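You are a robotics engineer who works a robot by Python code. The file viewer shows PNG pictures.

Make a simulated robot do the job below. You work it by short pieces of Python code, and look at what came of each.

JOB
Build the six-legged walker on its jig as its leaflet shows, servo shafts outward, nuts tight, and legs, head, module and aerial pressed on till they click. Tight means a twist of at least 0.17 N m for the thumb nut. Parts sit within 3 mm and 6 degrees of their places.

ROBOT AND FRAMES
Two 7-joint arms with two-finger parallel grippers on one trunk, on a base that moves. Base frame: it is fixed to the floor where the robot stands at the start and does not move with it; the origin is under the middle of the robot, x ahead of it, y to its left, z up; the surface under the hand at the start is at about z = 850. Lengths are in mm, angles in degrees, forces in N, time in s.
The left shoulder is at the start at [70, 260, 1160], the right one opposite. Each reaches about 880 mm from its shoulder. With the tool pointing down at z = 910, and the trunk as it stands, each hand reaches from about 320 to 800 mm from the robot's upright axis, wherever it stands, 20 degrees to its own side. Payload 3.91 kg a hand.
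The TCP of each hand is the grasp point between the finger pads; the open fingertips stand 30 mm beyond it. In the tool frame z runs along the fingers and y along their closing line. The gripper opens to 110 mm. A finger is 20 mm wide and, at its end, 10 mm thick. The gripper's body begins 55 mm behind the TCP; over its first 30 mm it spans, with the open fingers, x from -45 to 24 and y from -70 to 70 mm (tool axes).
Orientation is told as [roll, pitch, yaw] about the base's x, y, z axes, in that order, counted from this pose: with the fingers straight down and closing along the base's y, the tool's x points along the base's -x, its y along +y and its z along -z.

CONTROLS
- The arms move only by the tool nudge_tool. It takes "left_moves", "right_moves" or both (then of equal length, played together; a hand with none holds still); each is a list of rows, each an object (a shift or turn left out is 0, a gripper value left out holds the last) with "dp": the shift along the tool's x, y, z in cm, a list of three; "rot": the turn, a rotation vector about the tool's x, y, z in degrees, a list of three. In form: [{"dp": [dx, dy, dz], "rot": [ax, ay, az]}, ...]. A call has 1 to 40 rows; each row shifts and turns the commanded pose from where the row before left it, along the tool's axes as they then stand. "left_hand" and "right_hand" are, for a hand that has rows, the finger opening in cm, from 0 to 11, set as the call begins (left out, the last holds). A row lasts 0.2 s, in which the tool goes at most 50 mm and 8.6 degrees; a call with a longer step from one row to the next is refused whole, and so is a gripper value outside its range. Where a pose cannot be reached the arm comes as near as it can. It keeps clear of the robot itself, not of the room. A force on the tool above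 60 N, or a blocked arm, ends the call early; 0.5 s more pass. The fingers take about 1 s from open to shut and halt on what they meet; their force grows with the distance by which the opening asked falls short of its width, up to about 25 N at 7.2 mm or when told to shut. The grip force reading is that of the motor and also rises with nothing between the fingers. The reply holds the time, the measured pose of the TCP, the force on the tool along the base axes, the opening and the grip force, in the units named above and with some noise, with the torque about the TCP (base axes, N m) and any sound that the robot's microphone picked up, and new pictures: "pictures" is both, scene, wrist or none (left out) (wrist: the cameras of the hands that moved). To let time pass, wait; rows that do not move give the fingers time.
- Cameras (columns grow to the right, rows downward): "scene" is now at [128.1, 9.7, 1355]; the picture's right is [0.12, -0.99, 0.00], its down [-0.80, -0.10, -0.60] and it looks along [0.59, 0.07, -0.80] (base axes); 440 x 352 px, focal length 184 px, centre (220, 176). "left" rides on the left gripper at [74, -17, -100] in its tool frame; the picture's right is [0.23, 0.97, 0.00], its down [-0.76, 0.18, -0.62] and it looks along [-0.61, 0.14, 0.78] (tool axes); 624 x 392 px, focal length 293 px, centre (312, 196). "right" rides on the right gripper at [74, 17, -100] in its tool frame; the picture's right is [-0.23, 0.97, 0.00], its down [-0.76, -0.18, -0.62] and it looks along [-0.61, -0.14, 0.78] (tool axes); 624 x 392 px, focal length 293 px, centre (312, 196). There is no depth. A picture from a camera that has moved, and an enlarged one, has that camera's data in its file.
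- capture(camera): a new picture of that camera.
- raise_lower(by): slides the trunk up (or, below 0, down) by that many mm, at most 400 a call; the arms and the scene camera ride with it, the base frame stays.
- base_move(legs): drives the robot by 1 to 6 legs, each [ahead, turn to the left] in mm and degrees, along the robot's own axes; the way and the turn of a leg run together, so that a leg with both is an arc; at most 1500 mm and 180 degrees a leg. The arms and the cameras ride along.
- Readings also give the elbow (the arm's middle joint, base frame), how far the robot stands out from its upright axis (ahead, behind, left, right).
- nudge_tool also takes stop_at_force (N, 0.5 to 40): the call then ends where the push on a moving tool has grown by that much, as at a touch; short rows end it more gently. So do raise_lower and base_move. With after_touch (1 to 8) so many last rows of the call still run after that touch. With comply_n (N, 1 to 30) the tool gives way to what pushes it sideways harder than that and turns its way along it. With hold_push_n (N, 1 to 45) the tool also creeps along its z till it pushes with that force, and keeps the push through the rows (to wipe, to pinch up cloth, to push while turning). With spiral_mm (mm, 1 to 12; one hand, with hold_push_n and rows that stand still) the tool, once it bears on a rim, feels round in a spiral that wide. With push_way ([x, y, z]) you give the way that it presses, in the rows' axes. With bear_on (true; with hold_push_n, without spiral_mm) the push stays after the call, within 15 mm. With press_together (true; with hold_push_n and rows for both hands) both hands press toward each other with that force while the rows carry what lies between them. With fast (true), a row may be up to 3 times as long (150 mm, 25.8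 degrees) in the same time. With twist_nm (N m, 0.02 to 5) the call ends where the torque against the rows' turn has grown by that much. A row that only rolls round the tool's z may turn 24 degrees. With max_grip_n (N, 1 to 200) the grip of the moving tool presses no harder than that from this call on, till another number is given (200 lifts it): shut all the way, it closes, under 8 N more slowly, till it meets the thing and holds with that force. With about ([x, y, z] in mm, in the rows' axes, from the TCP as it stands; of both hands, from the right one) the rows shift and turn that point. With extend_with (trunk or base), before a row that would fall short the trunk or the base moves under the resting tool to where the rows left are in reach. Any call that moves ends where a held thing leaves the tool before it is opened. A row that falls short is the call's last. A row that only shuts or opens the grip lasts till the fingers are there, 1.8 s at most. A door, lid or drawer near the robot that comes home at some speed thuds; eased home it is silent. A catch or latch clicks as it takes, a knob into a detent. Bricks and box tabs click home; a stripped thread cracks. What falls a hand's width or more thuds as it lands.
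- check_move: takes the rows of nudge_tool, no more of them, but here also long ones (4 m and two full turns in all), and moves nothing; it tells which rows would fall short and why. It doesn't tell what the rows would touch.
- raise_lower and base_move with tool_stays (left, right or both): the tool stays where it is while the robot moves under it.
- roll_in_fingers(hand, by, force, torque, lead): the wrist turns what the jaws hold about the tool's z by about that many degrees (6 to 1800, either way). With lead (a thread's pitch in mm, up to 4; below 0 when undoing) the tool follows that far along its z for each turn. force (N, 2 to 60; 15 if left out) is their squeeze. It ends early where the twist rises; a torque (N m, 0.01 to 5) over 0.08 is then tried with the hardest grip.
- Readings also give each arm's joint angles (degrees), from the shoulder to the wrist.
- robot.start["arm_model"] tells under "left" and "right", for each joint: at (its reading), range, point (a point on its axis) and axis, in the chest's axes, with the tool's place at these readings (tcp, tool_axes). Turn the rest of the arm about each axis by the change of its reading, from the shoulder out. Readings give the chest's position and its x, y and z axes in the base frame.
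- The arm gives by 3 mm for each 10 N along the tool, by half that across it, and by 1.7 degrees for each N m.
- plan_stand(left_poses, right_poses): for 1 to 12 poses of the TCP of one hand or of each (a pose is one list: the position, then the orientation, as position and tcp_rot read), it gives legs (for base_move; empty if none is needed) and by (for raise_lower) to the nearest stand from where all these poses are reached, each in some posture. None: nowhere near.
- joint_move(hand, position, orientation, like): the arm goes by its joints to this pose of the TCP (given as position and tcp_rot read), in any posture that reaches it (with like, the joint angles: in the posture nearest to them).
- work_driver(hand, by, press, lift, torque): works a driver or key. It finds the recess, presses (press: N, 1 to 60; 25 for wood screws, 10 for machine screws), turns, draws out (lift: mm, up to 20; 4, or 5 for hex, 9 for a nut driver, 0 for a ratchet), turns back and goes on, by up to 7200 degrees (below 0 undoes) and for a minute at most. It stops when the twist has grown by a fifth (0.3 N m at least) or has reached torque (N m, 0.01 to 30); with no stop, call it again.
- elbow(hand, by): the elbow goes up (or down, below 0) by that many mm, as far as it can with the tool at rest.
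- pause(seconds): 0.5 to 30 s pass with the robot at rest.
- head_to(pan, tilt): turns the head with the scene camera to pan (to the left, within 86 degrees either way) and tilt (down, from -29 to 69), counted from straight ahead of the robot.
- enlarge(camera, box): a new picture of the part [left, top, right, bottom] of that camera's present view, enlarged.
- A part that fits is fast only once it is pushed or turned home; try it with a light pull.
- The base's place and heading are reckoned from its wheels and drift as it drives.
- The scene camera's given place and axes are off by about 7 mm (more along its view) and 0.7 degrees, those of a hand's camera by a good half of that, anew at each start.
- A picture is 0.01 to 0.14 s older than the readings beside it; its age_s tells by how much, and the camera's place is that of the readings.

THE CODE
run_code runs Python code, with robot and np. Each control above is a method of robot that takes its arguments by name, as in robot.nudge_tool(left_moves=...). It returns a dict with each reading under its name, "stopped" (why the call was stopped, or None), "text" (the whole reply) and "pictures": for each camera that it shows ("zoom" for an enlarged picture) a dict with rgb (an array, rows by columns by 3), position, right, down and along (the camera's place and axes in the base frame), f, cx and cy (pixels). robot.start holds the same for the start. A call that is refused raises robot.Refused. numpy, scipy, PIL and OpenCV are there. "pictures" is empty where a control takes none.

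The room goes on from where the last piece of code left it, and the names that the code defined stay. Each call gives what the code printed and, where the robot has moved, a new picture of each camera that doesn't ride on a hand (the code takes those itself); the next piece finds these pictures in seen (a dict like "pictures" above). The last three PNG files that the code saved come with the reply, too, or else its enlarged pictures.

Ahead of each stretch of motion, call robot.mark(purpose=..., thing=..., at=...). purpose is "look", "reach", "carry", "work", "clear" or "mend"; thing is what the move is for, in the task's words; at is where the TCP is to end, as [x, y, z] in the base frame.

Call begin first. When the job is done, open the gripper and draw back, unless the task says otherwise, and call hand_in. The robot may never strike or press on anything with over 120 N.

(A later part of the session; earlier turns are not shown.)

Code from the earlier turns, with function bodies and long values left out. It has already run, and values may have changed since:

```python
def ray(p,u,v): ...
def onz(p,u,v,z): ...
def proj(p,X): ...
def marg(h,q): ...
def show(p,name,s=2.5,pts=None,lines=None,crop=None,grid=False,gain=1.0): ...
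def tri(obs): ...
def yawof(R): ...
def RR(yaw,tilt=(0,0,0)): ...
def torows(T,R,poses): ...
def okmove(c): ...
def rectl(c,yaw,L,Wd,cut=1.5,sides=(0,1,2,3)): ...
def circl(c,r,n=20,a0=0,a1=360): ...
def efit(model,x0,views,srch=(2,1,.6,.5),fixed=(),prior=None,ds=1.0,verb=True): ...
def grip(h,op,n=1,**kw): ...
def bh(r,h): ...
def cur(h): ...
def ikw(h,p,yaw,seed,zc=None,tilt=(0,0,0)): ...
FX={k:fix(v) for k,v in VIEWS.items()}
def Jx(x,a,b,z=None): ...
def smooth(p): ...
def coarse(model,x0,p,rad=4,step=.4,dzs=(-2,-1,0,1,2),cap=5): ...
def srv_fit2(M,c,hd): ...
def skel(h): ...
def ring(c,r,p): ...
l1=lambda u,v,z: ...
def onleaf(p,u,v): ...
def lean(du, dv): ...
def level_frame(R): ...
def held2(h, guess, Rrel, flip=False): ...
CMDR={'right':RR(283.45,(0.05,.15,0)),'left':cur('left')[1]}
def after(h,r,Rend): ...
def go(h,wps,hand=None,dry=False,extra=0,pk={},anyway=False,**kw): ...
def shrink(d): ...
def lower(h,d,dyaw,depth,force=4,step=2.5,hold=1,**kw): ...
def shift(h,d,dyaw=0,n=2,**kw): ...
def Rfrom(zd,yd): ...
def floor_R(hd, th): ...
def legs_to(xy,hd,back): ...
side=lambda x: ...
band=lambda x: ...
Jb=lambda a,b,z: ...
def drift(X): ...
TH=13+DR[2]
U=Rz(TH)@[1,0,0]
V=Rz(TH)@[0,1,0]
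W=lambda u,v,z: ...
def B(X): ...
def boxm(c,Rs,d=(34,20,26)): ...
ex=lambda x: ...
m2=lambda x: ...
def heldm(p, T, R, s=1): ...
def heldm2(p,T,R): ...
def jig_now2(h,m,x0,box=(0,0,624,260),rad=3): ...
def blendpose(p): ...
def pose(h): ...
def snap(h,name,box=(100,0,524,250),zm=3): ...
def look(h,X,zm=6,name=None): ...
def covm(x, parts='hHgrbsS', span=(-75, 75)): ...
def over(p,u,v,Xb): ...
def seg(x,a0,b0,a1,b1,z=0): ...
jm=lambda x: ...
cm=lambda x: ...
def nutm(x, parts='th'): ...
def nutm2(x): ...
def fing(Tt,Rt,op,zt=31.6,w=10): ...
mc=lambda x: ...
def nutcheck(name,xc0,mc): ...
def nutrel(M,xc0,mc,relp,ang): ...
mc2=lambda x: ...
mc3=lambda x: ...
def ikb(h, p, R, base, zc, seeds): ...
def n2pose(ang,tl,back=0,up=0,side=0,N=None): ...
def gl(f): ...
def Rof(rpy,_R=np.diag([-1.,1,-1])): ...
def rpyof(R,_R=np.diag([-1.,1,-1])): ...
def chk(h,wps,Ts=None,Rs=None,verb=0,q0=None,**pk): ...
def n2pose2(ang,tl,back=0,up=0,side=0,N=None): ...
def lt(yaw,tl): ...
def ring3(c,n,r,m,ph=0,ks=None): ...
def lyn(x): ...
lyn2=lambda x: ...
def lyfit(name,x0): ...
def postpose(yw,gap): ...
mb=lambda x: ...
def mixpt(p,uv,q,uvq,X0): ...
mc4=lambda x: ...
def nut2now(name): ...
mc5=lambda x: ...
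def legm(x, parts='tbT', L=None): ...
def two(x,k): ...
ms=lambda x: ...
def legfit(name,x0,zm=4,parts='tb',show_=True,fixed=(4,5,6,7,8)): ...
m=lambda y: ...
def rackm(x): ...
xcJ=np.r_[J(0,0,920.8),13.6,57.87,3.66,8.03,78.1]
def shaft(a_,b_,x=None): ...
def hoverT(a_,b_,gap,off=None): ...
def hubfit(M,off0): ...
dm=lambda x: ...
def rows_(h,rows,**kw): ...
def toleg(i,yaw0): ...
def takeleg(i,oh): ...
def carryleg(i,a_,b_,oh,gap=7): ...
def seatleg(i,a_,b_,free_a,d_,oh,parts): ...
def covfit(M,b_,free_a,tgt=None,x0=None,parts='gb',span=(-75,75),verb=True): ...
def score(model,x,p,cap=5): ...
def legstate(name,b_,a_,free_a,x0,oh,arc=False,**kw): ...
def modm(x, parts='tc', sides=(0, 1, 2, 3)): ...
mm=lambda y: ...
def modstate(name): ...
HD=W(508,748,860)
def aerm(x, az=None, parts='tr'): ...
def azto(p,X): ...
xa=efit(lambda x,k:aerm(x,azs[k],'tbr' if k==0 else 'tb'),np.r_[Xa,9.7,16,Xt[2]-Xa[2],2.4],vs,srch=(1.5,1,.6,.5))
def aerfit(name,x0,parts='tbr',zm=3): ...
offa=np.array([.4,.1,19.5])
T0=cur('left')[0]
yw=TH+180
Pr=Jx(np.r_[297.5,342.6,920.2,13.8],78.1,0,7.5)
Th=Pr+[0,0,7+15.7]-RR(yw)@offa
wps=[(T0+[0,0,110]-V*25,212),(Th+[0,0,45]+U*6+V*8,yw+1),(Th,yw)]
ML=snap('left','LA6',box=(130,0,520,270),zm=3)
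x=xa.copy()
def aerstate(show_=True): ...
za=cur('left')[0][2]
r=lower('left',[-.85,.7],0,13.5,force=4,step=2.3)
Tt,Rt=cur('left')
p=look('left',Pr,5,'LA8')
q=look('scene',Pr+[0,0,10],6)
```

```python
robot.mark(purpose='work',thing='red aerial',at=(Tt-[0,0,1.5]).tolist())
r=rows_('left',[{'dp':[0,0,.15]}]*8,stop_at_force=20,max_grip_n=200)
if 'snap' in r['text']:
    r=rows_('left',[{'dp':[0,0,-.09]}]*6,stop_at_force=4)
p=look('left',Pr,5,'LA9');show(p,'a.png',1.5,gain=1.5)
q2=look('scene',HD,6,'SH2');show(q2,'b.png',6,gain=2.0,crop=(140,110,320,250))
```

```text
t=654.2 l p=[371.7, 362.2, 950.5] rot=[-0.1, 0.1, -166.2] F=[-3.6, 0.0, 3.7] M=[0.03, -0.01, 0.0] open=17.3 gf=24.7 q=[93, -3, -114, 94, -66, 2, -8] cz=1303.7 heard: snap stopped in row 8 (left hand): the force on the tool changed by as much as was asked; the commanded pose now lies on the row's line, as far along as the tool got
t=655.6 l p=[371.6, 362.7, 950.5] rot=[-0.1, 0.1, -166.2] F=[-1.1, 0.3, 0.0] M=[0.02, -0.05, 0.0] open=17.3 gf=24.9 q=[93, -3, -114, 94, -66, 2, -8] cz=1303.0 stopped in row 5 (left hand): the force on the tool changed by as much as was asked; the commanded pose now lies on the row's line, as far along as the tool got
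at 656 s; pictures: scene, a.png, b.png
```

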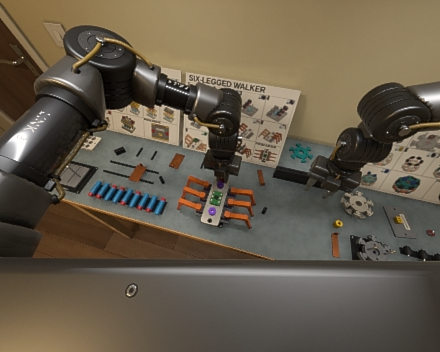

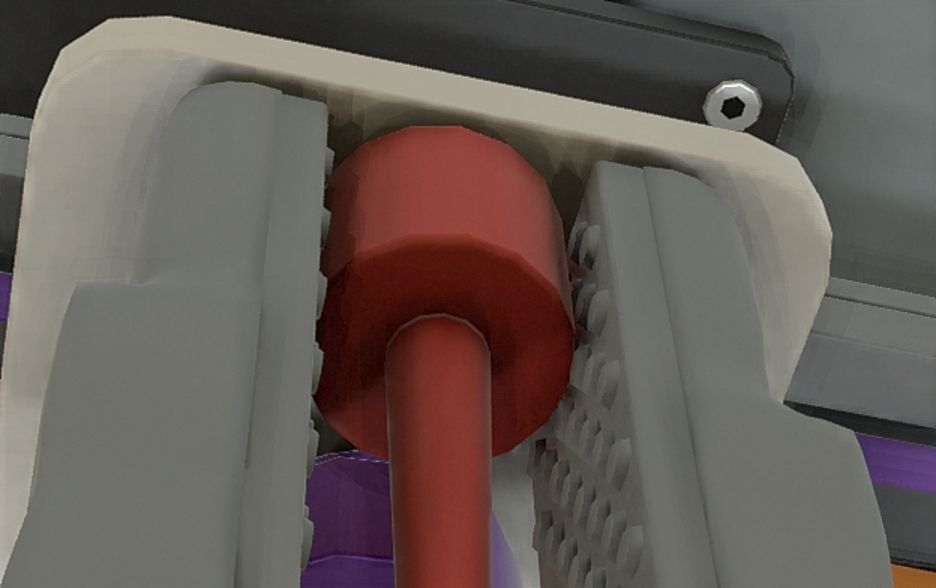

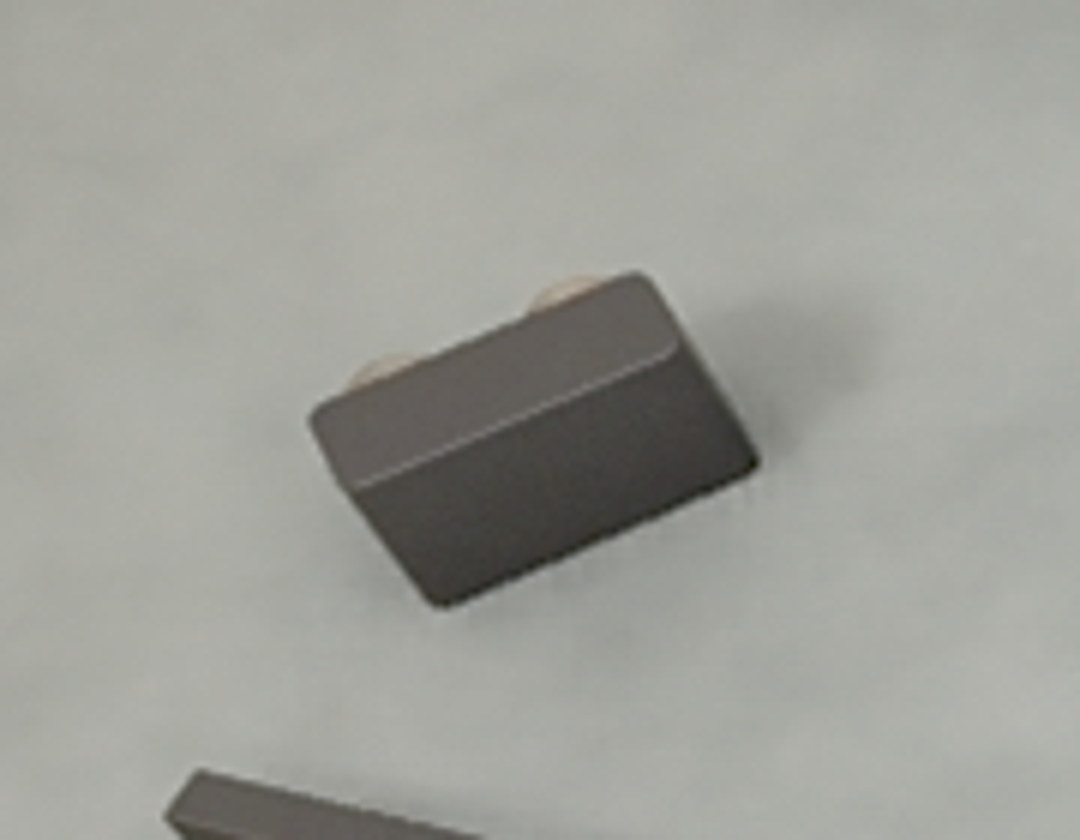

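```python
r=rows_('left',[{'dp':[0,0,-.09]}]*6,stop_at_force=3.5)
p=look('left',Pr,5,'LA10');show(p,'a.png',1.5,gain=1.5)
def headm(x,parts='tb',sides=(0,1,2,3),bs=(2,)):
    # top centre, azimuth of the eyes, depth, width, height
    o=[]
    if 't' in parts:o+=rectl(x[:3],x[3],x[4],x[5],cut=2.5,sides=sides)
    if 'b' in parts:o+=rectl(np.array(x[:3])-[0,0,x[6]],x[3],x[4],x[5],cut=2.5,sides=bs)
    return o
f_=lambda u,v,z:onz(q2,140+u/6,110+v/6,z)
b0_,b1_=f_(438,611,848.5),f_(763,466,848.5);o,d=ray(q2,140+684/6,110+345/6);s_=np.linalg.lstsq(d[:2,None],(b1_-o)[:2],rcond=None)[0][0];zt=(o+d*s_)[2];print(b0_,b1_,zt)
c_=f_(495,379,zt);w_=b0_-b1_;az=np.degrees(np.arctan2(w_[1],w_[0]))-90
def hm(y): z=y.copy();z[6]=y[2]-848.5;return headm(z)
x=np.r_[c_,az,14,44,zt-848.5];x=efit(hm,x,[q2],srch=(1.5,1,.7),fixed=(6,));x[6]=x[2]-848.5;xhd=x;print(B(x[:3]),x[3]-TH)
show(q2,'b.png',6,gain=2.0,crop=(140,110,320,250),lines=headm(x))
```

```text
t=656.6 l p=[371.6, 362.6, 950.5] rot=[-0.1, 0.1, -166.2] F=[-1.7, 0.2, 0.6] M=[0.0, 0.01, 0.02] open=17.3 gf=24.9 q=[93, -3, -114, 94, -66, 2, -8] cz=1303.0 stopped in row 3 (left hand): the force on the tool changed by as much as was asked; the commanded pose now lies on the row's line, as far along as the tool got
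[293.19 842.88 848.5 ] [329.46 824.87 848.5 ] 871.269940859535
fit [314.55 840.46 871.18  63.07  16.27  41.9   22.77] n,med [(133, 0.03)]
[503.91 737.39 871.18] 49.250895898295255
at 657 s; pictures: scene, a.png, b.png
```

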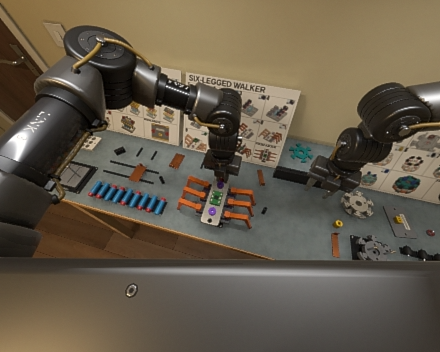

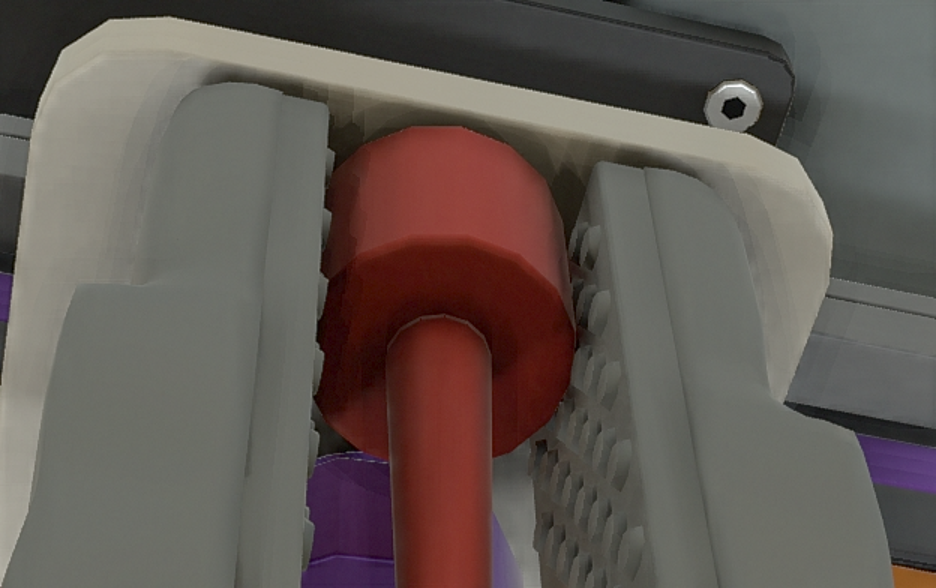

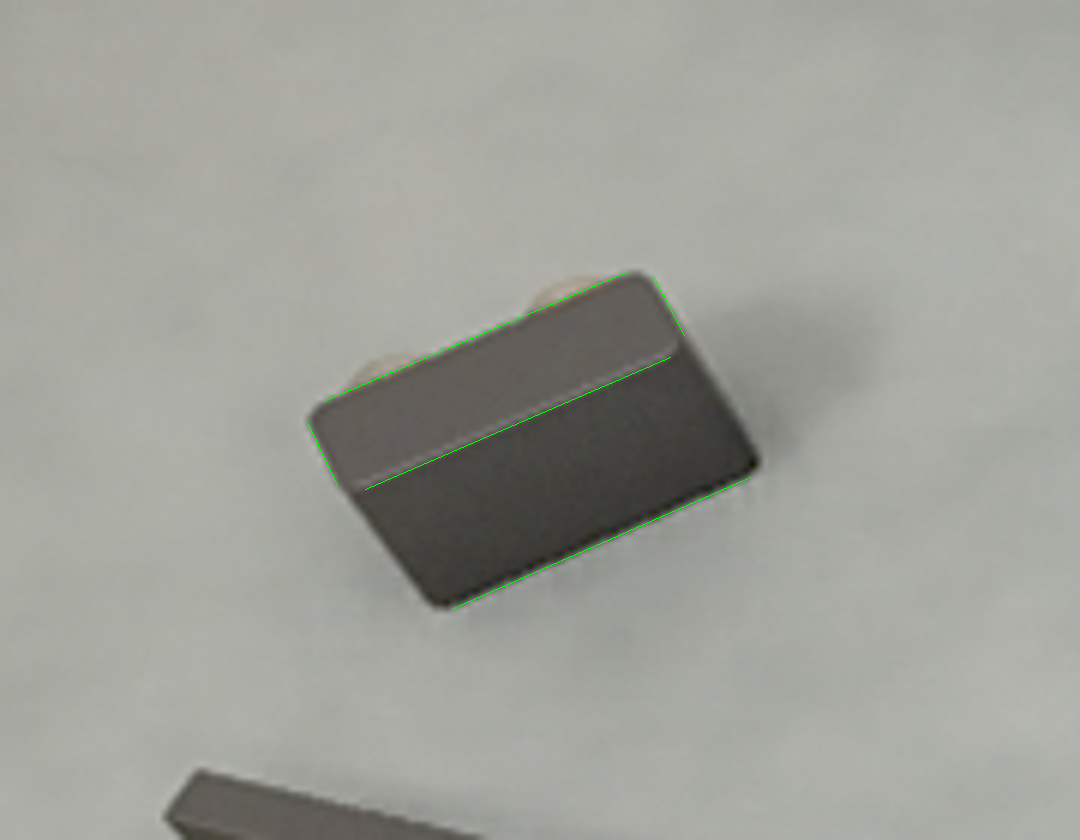

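```python
Pb=Jx(np.r_[297.3,342.8,920.2,13.8],-78.1,0,7.5)
for yw,X_ in ((xhd[3]+180,xhd[:3]+[0,0,18]),(xhd[3]+360,xhd[:3]+[0,0,18]),(TH+360,Pb+[0,0,33]),(TH+360,Pb+[0,0,80]),(TH+180,Pb+[0,0,33])):
    q_,e=ikw('left',X_,yw,[93,10,-118,90,-62,5,np.clip(yw-250,-100,140)]);print(round(yw),q_.round(),round(e,1),marg('left',q_).round())
T0=cur('left')[0];yw=xhd[3]+180;Tg=xhd[:3]+[0,0,19]
wps=[(T0+[0,0,62],195),(W(480,560,1000),222),(Tg+[0,0,60],yw),(Tg,yw),(Tg+[0,0,110],yw+5),(W(400,500,1015),305),(Pb+[0,0,85]-U*5,TH+357),(Pb+[0,0,33],TH+360)]
poses=chk('left',wps,verb=4,yaw0=194,vmax=45,blend=[25,80,30,1,50,80,25])
```

```text
243 [  83.   28. -122.   38.  -61.   23.  -37.] 0.0 [ 87.  51.  25.  36.  23.  92. 135.]
423 [  82.   28. -119.   36.  -63.   21.  140.] 0.0 [88. 51. 28. 34. 21. 94. 32.]
374 [  94.   -4. -114.  128.  -68.  -11.  172.] 113.3 [ 76.  19.  33.  16.  16. 104.   0.]
374 [ 106.   -6. -115.  132.  -59.   -5.  172.] 125.6 [ 64.  17.  32.  12.  25. 110.   0.]
194 [  98.   -6. -119.  128.  -61.  -11.   25.] 0.0 [ 72.  17.  28.  16.  23. 104. 147.]
34 ik err 117.8 end [  94.   -4. -114.  128.  -68.  -11.  172.] minmarg [62. 16. 20. 11. 14. 91.  0.] left hand would fall short: row 30, 31, 32 (row 30: joint 5, 7 at its end (1 is at the shoulder); short by 16.0 mm and 4.0 degrees; another posture of the arm reaches the last pose; with extend_with the robot looks for a place from which the rows are in reach)
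[445. 260. 960.] [  95.   -3. -115.   95.  -64.    3.   -7.] e0 elbow [ 380.  462. 1326.] wrist [ 445.  260. 1150.]
[ 458.  374. 1008.] [ 105.   11. -120.  102.  -61.    8.   -4.] e0 elbow [ 347.  553. 1383.] wrist [ 458.  374. 1198.]
[479. 548. 997.] [ 104.   28. -125.   91.  -61.   11.  -15.] e0 elbow [ 291.  652. 1367.] wrist [ 479.  548. 1187.]
[501. 717. 955.] [  94.   32. -126.   57.  -62.   21.  -29.] e0 elbow [ 279.  673. 1308.] wrist [ 501.  716. 1145.]
[498. 725. 990.] [  96.   34. -121.   57.  -69.   19.  -23.] e0 elbow [ 271.  681. 1322.] wrist [ 498.  725. 1180.]
[ 440.  592. 1009.] [ 103.   39. -119.   97.  -68.    7.   41.] e0 elbow [ 246.  699. 1357.] wrist [ 440.  592. 1199.]
[ 382.  463. 1014.] [ 106.   29. -120.  120.  -64.    1.  104.] e0 elbow [ 287.  653. 1381.] wrist [ 382.  463. 1204.]
[ 326.  343. 1014.] [ 106.   10. -118.  132.  -61.   -4.  165.] e0 elbow [ 347.  545. 1396.] wrist [ 326.  343. 1204.]
[289. 258. 969.] [  98.   -6. -116.  129.  -63.  -10.  172.] e115 elbow [ 380.  445. 1344.] wrist [ 289.  258. 1159.]
[290. 258. 961.] [  94.   -4. -114.  128.  -68.  -11.  172.] e113 elbow [ 381.  453. 1319.] wrist [ 290.  258. 1151.]
at 657 s; pictures: scene
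```

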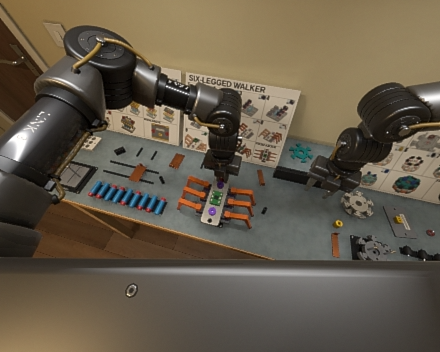

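```python
wps=[(T0+U*32+[0,0,25],195),(W(495,540,985),222),(Tg+[0,0,60],yw),(Tg,yw),(Tg+[0,0,110],yw-15),(W(400,500,1015),120),(Pb+[0,0,85]-U*5,TH+3),(Pb+[0,0,33],TH)]
poses=chk('left',wps,verb=6,yaw0=194,vmax=45,blend=[25,80,30,1,50,80,25])
c=robot.check_move(left_moves=torows(T0,CMDR['left'],poses[::2]+[poses[-1]]))
assert okmove(c)
robot.mark(purpose='clear',thing='red aerial',at=(T0+U*32+[0,0,25]).tolist())
grip('left',56)
robot.mark(purpose='reach',thing='black head',at=Tg.tolist())
r=go('left',[(T0+U*36+[0,0,30],194),(W(497,540,985),222),(Tg+[0,0,55],yw),(Tg+[0,0,2],yw)],pk=dict(yaw0=194,vmax=42,blend=[16,80,28],ramp=3));bh(r,'left')
p=look('left',xhd[:3]-[0,0,5],3,'LH1');Tt,Rt=p['tool']
hm2=lambda y:headm(y,'t')
x=coarse(hm2,xhd,p,rad=4);x=efit(hm2,x,[p],srch=(1,.7,.5,.4),fixed=(4,5,6))
show(p,'a.png',2,gain=1.8,lines=headm(x,'tb',bs=(0,))+fing(Tt,Rt,56.5));print(Rt.T@(x[:3]-Tt),(x[3]+180-yawof(Rt)+180)%360-180)
```

```text
44 ik err 0.0 end [  99.   -7. -120.  128.  -60.  -11. -155.] minmarg [62. 16. 21. 11. 18. 91. 17.] every row is in reach
[452. 260. 956.] [  95.   -3. -115.   93.  -64.    3.   -8.] e0 elbow [ 380.  460. 1323.] wrist [ 452.  260. 1146.]
[491. 484. 983.] [ 101.   21. -123.   91.  -61.   10.  -13.] e0 elbow [ 322.  612. 1355.] wrist [ 491.  484. 1173.]
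[504. 736. 931.] [  90.   30. -126.   48.  -61.   23.  -32.] e0 elbow [ 288.  663. 1283.] wrist [ 504.  736. 1121.]
[ 481.  685. 1003.] [ 102.   37. -125.   73.  -65.   17.  -57.] e0 elbow [ 256.  692. 1351.] wrist [ 481.  685. 1193.]
[ 434.  578. 1010.] [ 106.   37. -124.  101.  -64.    8.  -82.] e0 elbow [ 251.  691. 1374.] wrist [ 434.  577. 1200.]
[ 384.  467. 1014.] [ 107.   29. -123.  120.  -62.    2. -105.] e0 elbow [ 286.  650. 1390.] wrist [ 384.  467. 1204.]
[ 330.  353. 1014.] [ 107.   11. -120.  131.  -59.   -3. -127.] e0 elbow [ 343.  552. 1401.] wrist [ 330.  353. 1204.]
[289. 258. 970.] [ 101.   -7. -119.  129.  -59.  -10. -154.] e0 elbow [ 379.  437. 1358.] wrist [ 289.  258. 1160.]
[290. 258. 961.] [  99.   -7. -120.  128.  -60.  -11. -155.] e0 elbow [ 380.  438. 1347.] wrist [ 290.  258. 1151.]
t=663.0 l p=[314.7, 839.6, 892.5] rot=[-0.1, -0.3, -117.2] F=[-0.1, 0.0, 0.3] M=[0.0, 0.01, -0.01] open=56.2 gf=0.0 q=[85, 28, -128, 41, -58, 26, -33] cz=1300.6
fit [312.66 837.96 870.54  63.19  16.27  41.9   22.68] n,med [(59, 0.01)]
[-2.6  -0.28 21.61] 0.20626605932773145
at 663 s; pictures: scene, a.png
```

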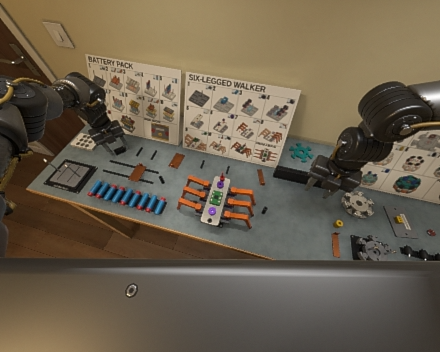

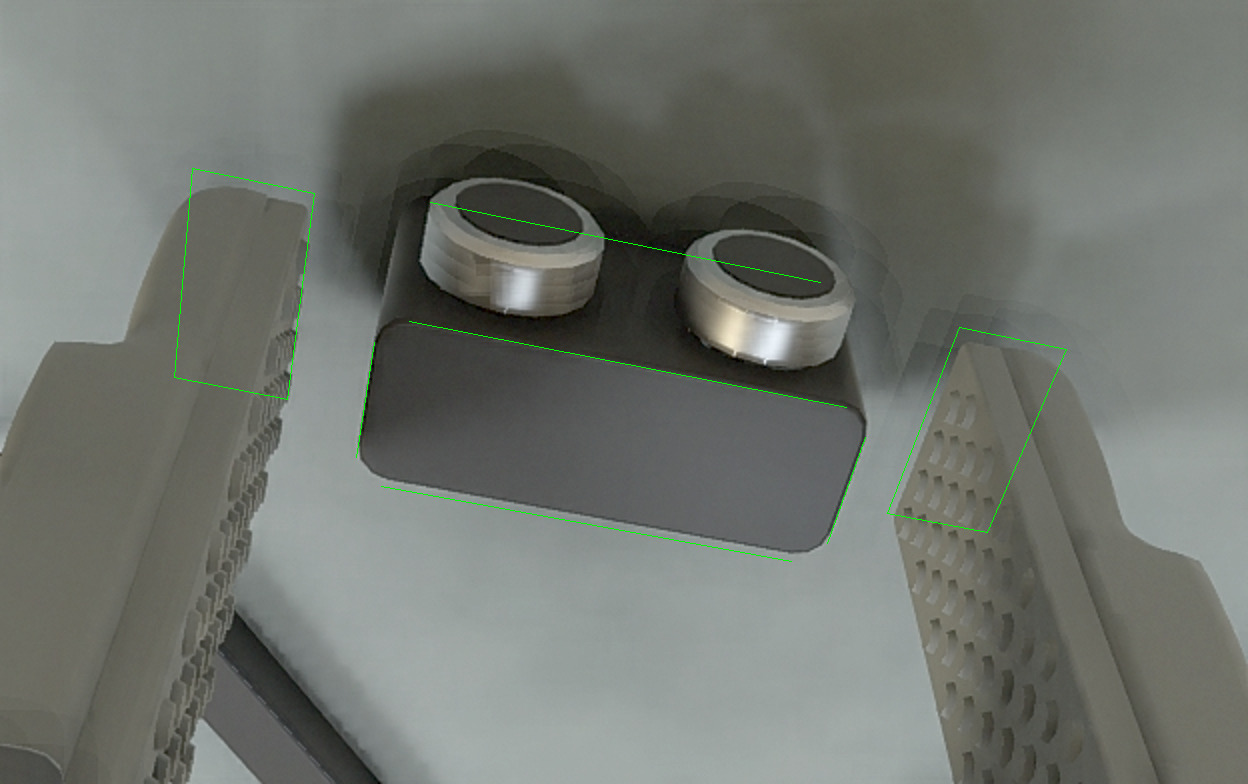

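```python
x[4]=15.3;x=efit(hm2,x,[p],srch=(1.2,.7,.5,.4),fixed=(5,6));oh_=Rt.T@(x[:3]-Tt);print(oh_)
r=shift('left',Rt@(oh_-[0,0.1,17.5]),n=1)
p=look('left',xhd[:3]-[0,0,5],3,'LH2');Tt,Rt=p['tool']
x=coarse(hm2,x,p,rad=2);x=efit(hm2,x,[p],srch=(1,.7,.5,.4),fixed=(5,6));oh_=Rt.T@(x[:3]-Tt);print(oh_)
r=grip('left',0,max_grip_n=16);bh(r,'left')
p=look('left',xhd[:3]-[0,0,5],3,'LH3');Tt,Rt=p['tool']
hm3=lambda y:headm(y,'t',sides=(0,2))
def headfit(p,x0,off):
    Tt,Rt=p['tool']
    def m(z): y=x0.copy();y[:3]=Tt+Rt@[z[0],off[1],off[2]];y[3]=z[1];return hm3(y)
    z=efit(m,[off[0],yawof(Rt)+180],[p],srch=(1,.7,.5,.4),verb=False);y=x0.copy();y[:3]=Tt+Rt@[z[0],off[1],off[2]];y[3]=z[1];return np.array([z[0],off[1],off[2]]),y
offH,x=headfit(p,x,np.array([oh_[0],.1,oh_[2]]));xhd2=x.copy();print(offH,x[3]-180-yawof(Rt))
show(p,'a.png',2,gain=1.8,lines=headm(x,'tb',bs=(0,)))
q=look('scene',xhd[:3],6,'SH3');show(q,'b.png',6,gain=2.0,crop=(140,110,320,250),lines=headm(x))
```

```text
fit [312.85 838.34 870.56  63.16  15.45  41.9   22.68] n,med [(94, 0.01)]
[-2.17 -0.29 21.58]
t=663.5 l p=[315.0, 839.9, 889.4] rot=[-0.1, -0.3, -117.2] F=[-0.2, -0.4, 0.4] M=[0.0, 0.0, 0.01] open=56.2 gf=0.0 q=[84, 28, -127, 42, -58, 25, -33] cz=1300.6
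fit [314.24 839.27 871.37  63.11  15.45  41.9   22.68] n,med [(94, 0.01)]
[-0.7  -0.25 17.91]
t=664.6 l p=[314.6, 837.9, 889.7] rot=[-0.1, -0.3, -117.2] F=[-0.1, -0.9, -0.1] M=[-0.02, -0.01, 0.0] open=41.2 gf=14.4 q=[85, 28, -127, 42, -58, 25, -33] cz=1300.6
[ 0.06  0.1  17.91] 0.27385373435363647
at 665 s; pictures: scene, a.png, b.png
```

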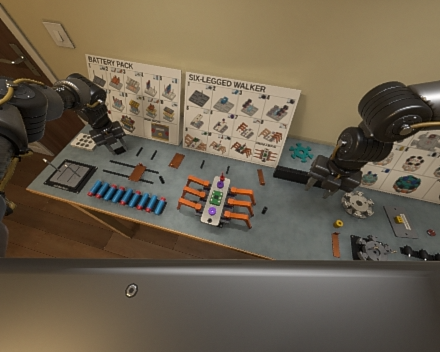

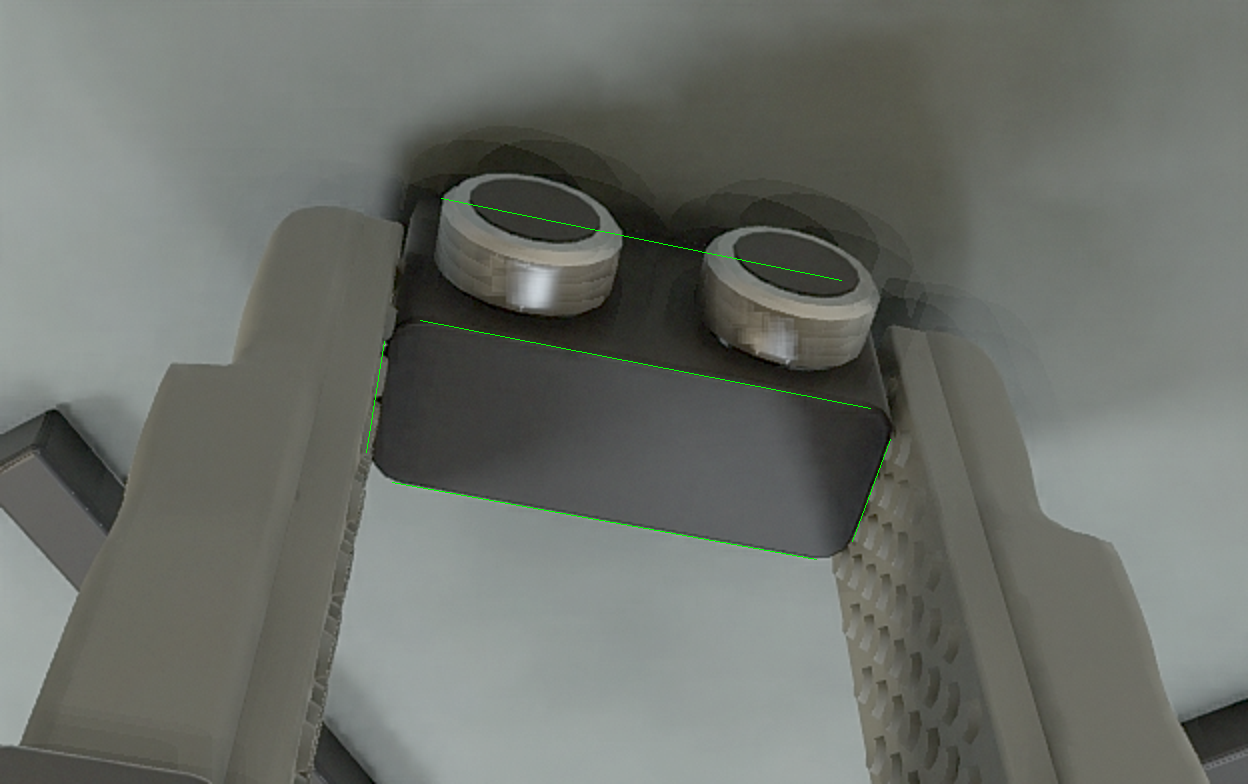

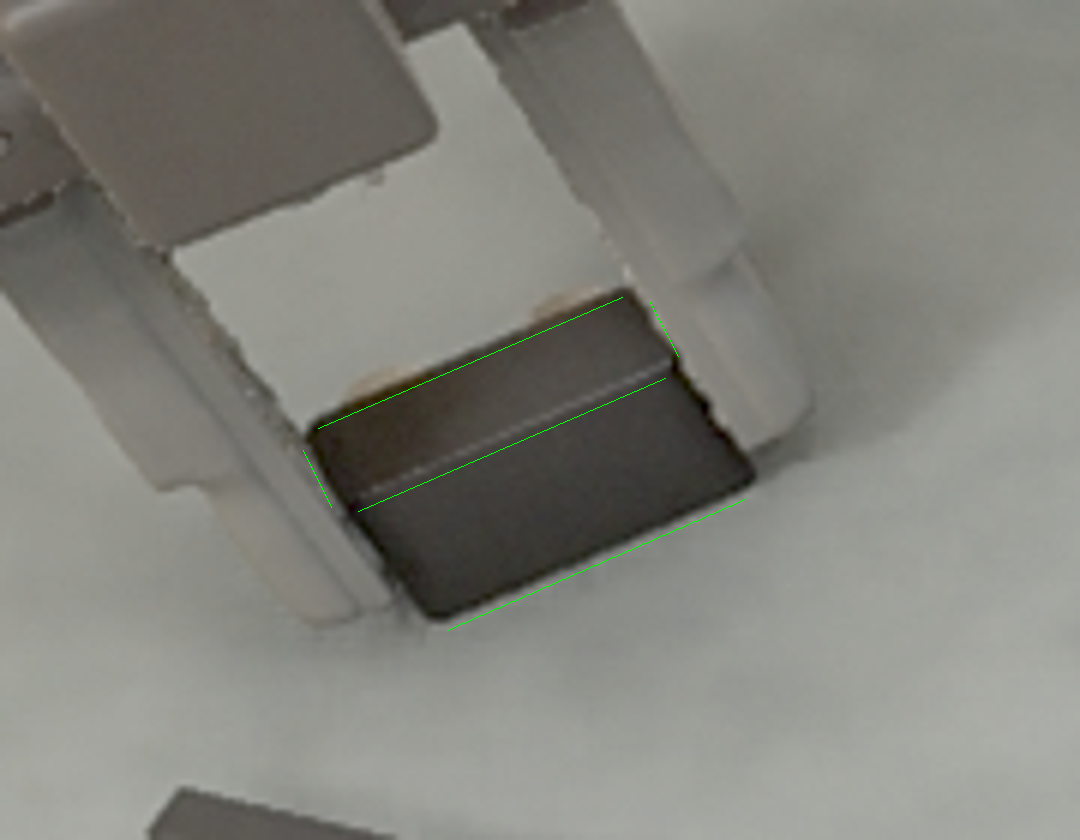

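```python
T0=cur('left')[0];yw=TH-.25;Th=Pb+[0,0,8+22.2]-RR(yw)@offH
robot.mark(purpose='carry',thing='black head',at=(Th-[0,0,15.5]).tolist())
wps=[(T0+[0,0,115],228),(W(400,500,1020),120),(Th+[0,0,45]-U*6,yw+3),(Th,yw)]
r=go('left',wps,pk=dict(yaw0=243,vmax=32,wmax=8.2,blend=[55,80,26],ramp=2.5));bh(r,'left')
ML=snap('left','LH4',box=(110,0,530,270),zm=3);Tt,Rt=ML['tool']
x=xhd2.copy();x[:3]=Tt+Rt@offH;x[3]=yawof(Rt)+180.27
show(ML,'a.png',1.0,gain=1.3,lines=covm(xcJ,'bsS',span=(-85,0))+headm(x,'tb',bs=(0,)))
q=look('scene',Pb+[0,0,10],6,'SH4');show(q,'b.png',2.4,gain=1.3)
```

```text
t=671.7 l p=[220.3, 323.9, 975.6] rot=[-0.3, 0.1, 13.3] F=[-0.1, -0.1, -0.7] M=[0.01, -0.01, 0.02] open=41.2 gf=14.7 q=[100, -6, -117, 129, -61, -10, -155] cz=1305.6
at 672 s; pictures: scene, a.png, b.png
```

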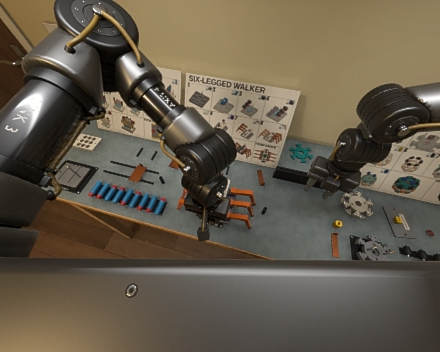

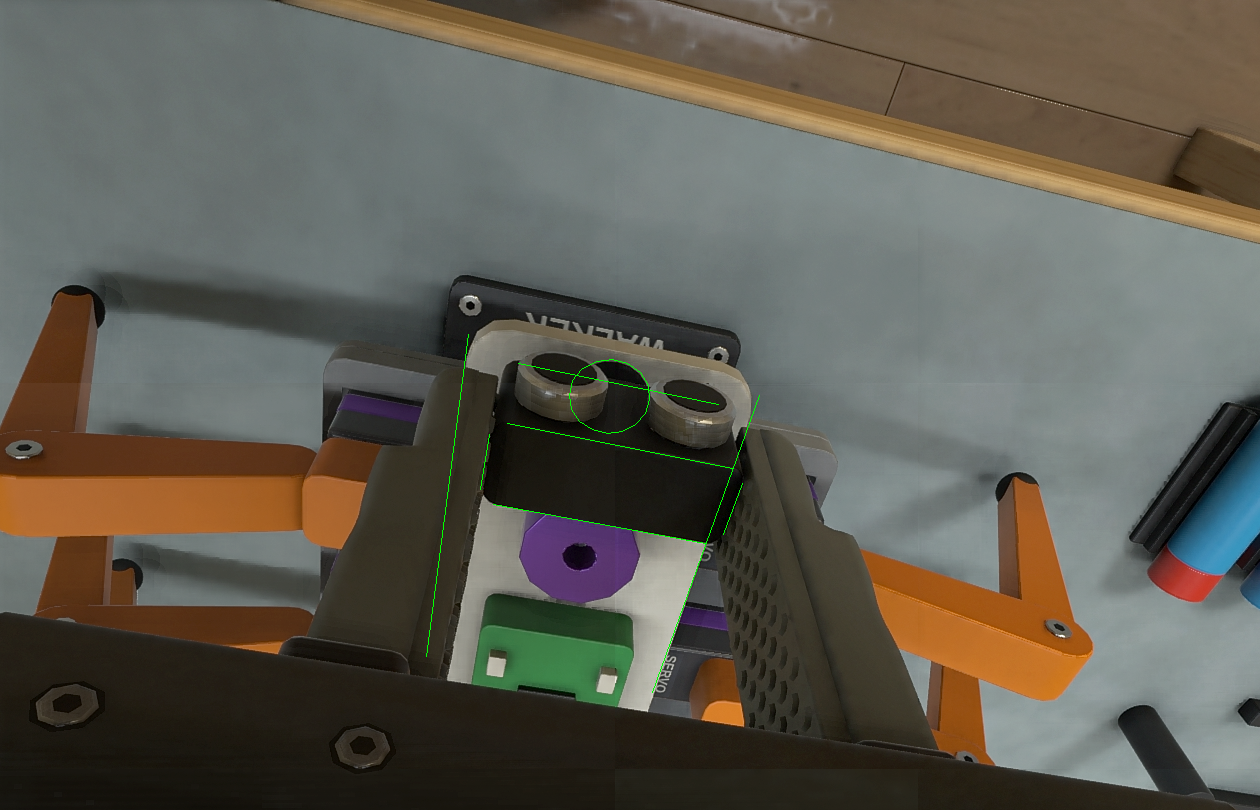

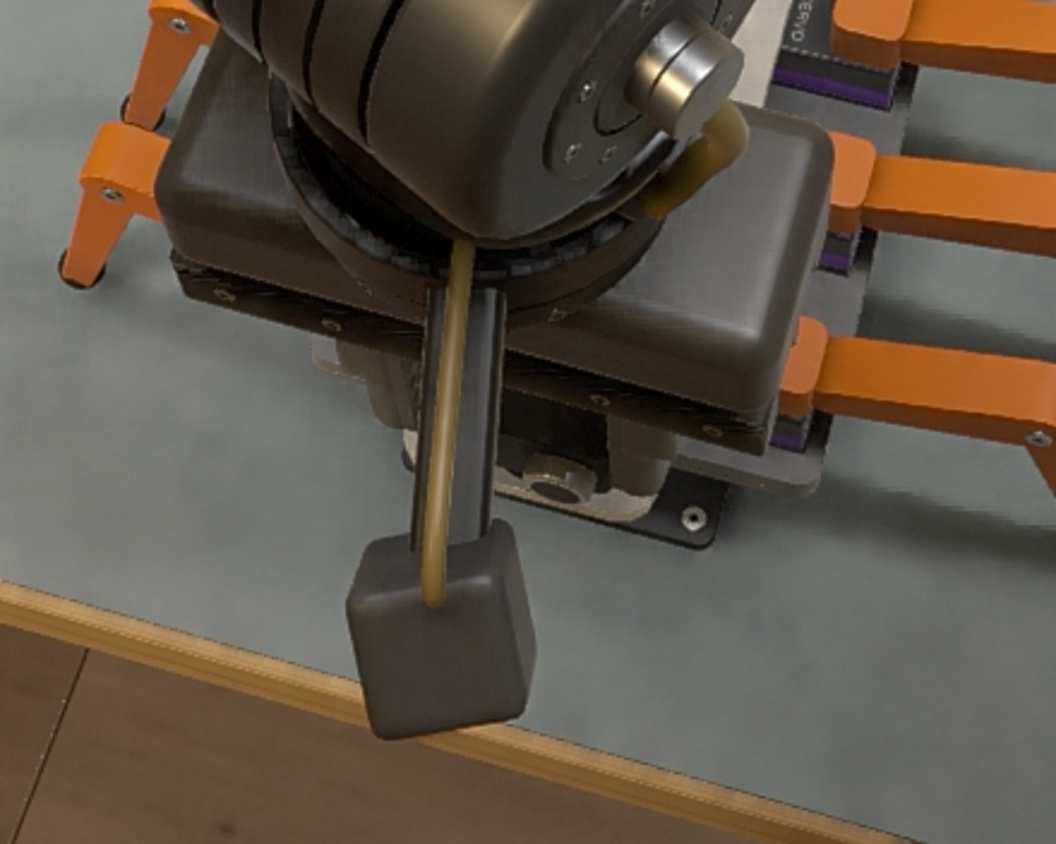

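```python
def headstate(name,disc_=True):
    p=look('left',Pb+U*12+[0,0,3],3,name);Tt,Rt=p['tool']
    def m(x):
        o=covm(x,'S',span=(-38,-5))+covm(x,'sS',span=(-81,-76))+circl(Jx(x,-50,-.15,16.8),12.15,16,x[3]-110,x[3]+110)+circl(Jx(x,-50,-.15,16.8),3.55,12)
        o+=[[Jx(x,-23.8,-13,11.7),Jx(x,-23.8,13,11.7)]]
        if disc_:o+=circl(Jx(x,-78.1,0),8.03,6,x[3]+180-38,x[3]+180+38)
        return o
    x0=coarse(m,xcJ,p,rad=4,dzs=(-3,-2,-1,0,1,2,3));res=[]
    for dz in (-1.5,0,1.5):
        y=x0.copy();o=np.array(p['position']);c=Jx(x0,-65,0);y[:3]+=(c-o)/(c[2]-o[2])*dz
        y=efit(m,y,[p],srch=(1.2,.7,.5,.4),fixed=(4,5,6,7),verb=False);res.append((score(m,y,p),y));print(y[:4],round(res[-1][0],3))
    x5=max(res,key=lambda t:t[0])[1]
    oH,y=headfit(p,xhd2,offH);d=Jx(x5,-78.1,0,0)-(Tt+Rt@(oH+[0,0,22.2]));print('in tool',oH,'d',d,'dyaw %.1f'%((x5[3]+180-y[3]+180)%360-180))
    show(p,'a.png',2,gain=1.7,lines=m(x5)+hm3(y));return p,x5,d
p,x5,d_=headstate('LH5')
```

```text
[298.5  344.24 919.13  14.32] 0.969
[298.51 344.25 919.12  14.33] 0.969
[298.5  344.24 919.13  14.33] 0.969
in tool [ 0.21  0.1  17.91] d [  2.92   1.21 -16.26] dyaw 0.5
at 672 s; pictures: a.png
```

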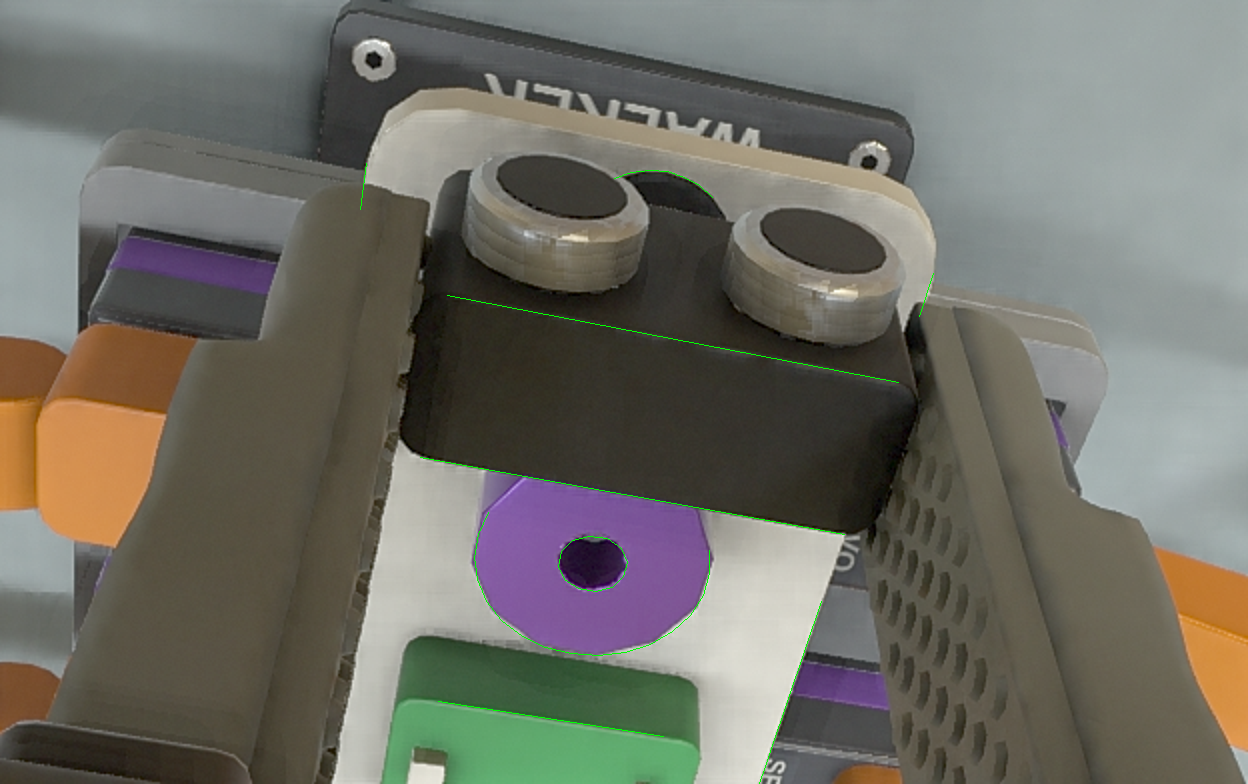

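```python
r=lower('left',d_[:2],.5,15,force=4,step=2.3)
p,x5,d_=headstate('LH6',disc_=False)
```

```text
t=673.7 l p=[223.8, 325.4, 966.0] rot=[-0.2, 0.2, 13.8] F=[-0.7, 0.1, -2.4] M=[-0.01, 0.01, -0.01] open=41.2 gf=14.3 q=[98, -6, -118, 128, -61, -10, -156] cz=1305.5 stopped in row 8 (left hand): the force on the tool changed by as much as was asked; the commanded pose now lies on the row's line, as far along as the tool got
[297.61 343.95 920.93  14.09] 0.93
[297.6  343.94 920.95  14.09] 0.93
[297.62 343.95 920.93  14.09] 0.93
in tool [ 0.23  0.1  17.91] d [-1.29 -0.57 -4.51] dyaw -0.1
at 674 s; pictures: scene, a.png
```

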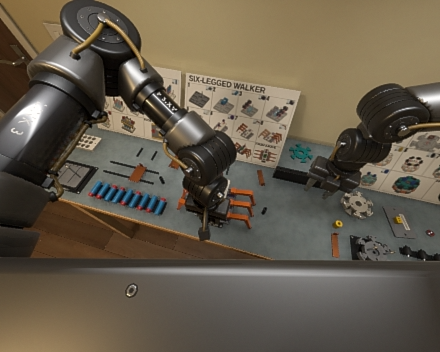

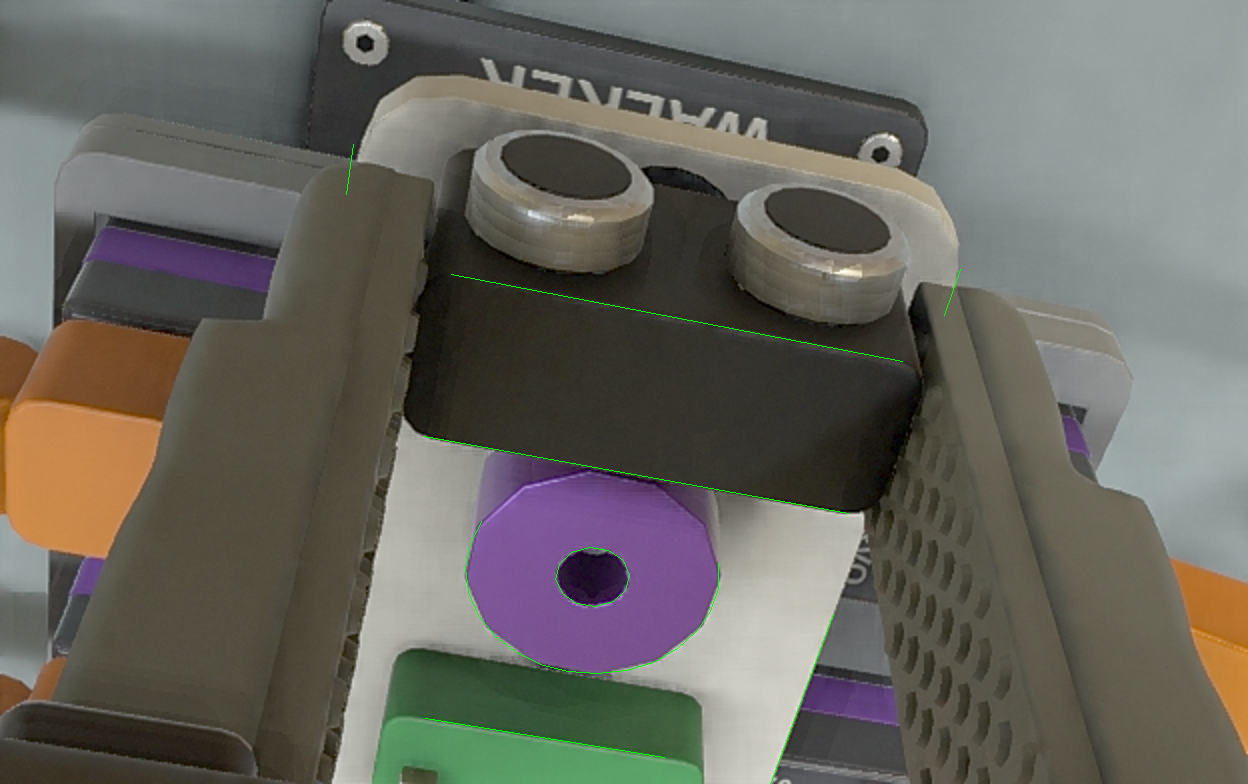

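```python
p5=FX['LH5'];x55=np.r_[298.5,344.24,919.13,14.33,57.87,3.66,8.03,78.1]
en=efit(lambda z:[[Jx(x55,z[0],-18),Jx(x55,z[0],18)]],[-90.],[p5],srch=(1,.7,.5));print(en)
def headstate(name,arc=25):
    p=look('left',Pb+U*12+[0,0,3],3,name);Tt,Rt=p['tool']
    def m(x):
        o=covm(x,'S',span=(-38,-5))+covm(x,'sS',span=(-82,-79.5))+circl(Jx(x,-50,-.15,16.8),12.15,16,x[3]-110,x[3]+110)+circl(Jx(x,-50,-.15,16.8),3.55,12)
        o+=[[Jx(x,-23.8,-13,11.7),Jx(x,-23.8,13,11.7)],[Jx(x,en[0],-20),Jx(x,en[0],20)]]
        if arc:o+=circl(Jx(x,-78.1,0),8.03,6,x[3]+180-arc,x[3]+180+arc)
        return o
    x0=coarse(m,xcJ,p,rad=4,dzs=(-3,-2,-1,0,1,2,3));res=[]
    for dz in (-1.5,0,1.5):
        y=x0.copy();o=np.array(p['position']);c=Jx(x0,-65,0);y[:3]+=(c-o)/(c[2]-o[2])*dz
        y=efit(m,y,[p],srch=(1.2,.7,.5,.4),fixed=(4,5,6,7),verb=False);res.append((score(m,y,p),y));print(y[:4],round(res[-1][0],3))
    x5=max(res,key=lambda t:t[0])[1]
    oH,y=headfit(p,xhd2,offH);d=Jx(x5,-78.1,0,0)-(Tt+Rt@(oH+[0,0,22.2]));print('in tool',oH,'d',d,'dyaw %.1f'%((x5[3]+180-y[3]+180)%360-180))
    show(p,'a.png',2,gain=1.7,lines=m(x5)+hm3(y));return p,x5,d
p,x5,d_=headstate('LH6')
```

```text
fit [-90.38] n,med [(33, 0.03)]
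[-90.38]
[298.97 344.83 919.27  14.24] 0.966
[298.96 344.82 919.28  14.24] 0.966
[298.96 344.82 919.28  14.23] 0.966
in tool [ 0.23  0.1  17.91] d [ 0.11  0.12 -6.17] dyaw 0.0
at 674 s; pictures: a.png
```

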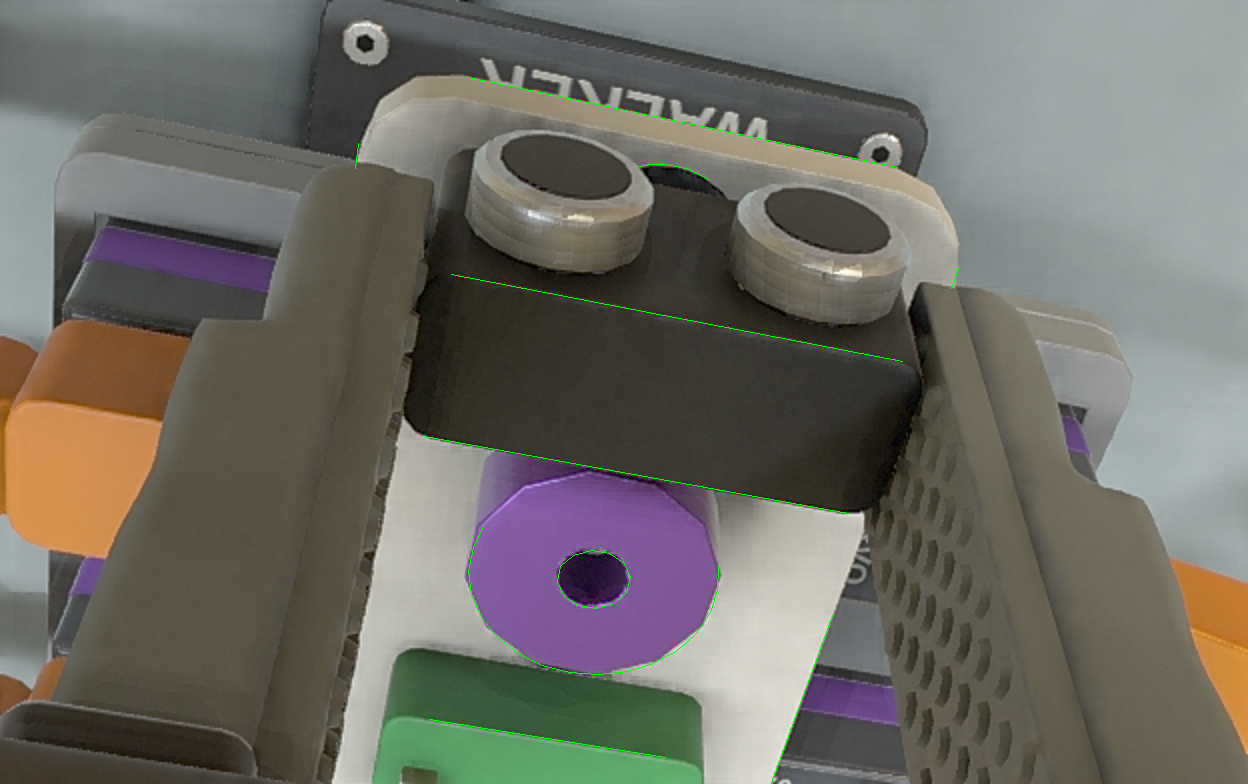

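```python
robot.mark(purpose='work',thing='black head',at=(cur('left')[0]-[0,0,6]).tolist())
r=rows_('left',[{'dp':[0,0,0]}]*3,hold_push_n=18,spiral_mm=2,max_grip_n=200)
p,x5,d_=headstate('LH7',arc=0)
```

```text
t=683.4 l p=[223.2, 325.0, 962.5] rot=[0.0, 0.1, 14.9] F=[-1.6, 0.5, 1.1] M=[0.03, 0.09, 0.0] open=41.0 gf=24.4 q=[98, -6, -118, 128, -62, -11, -155] cz=1305.3 the left tool went since the first touch: [-0.1, 0.4, -3.8] heard: snap stopped in row 3 (left hand): it sank and bears again, or is held from two sides; the commanded pose is now the measured one
[298.94 344.06 920.05  13.72] 0.943
[298.93 344.06 920.05  13.73] 0.944
[298.94 344.06 920.04  13.72] 0.944
in tool [ 0.21  0.1  17.91] d [ 0.02  0.   -1.98] dyaw -1.6
at 683 s; pictures: scene, a.png
```

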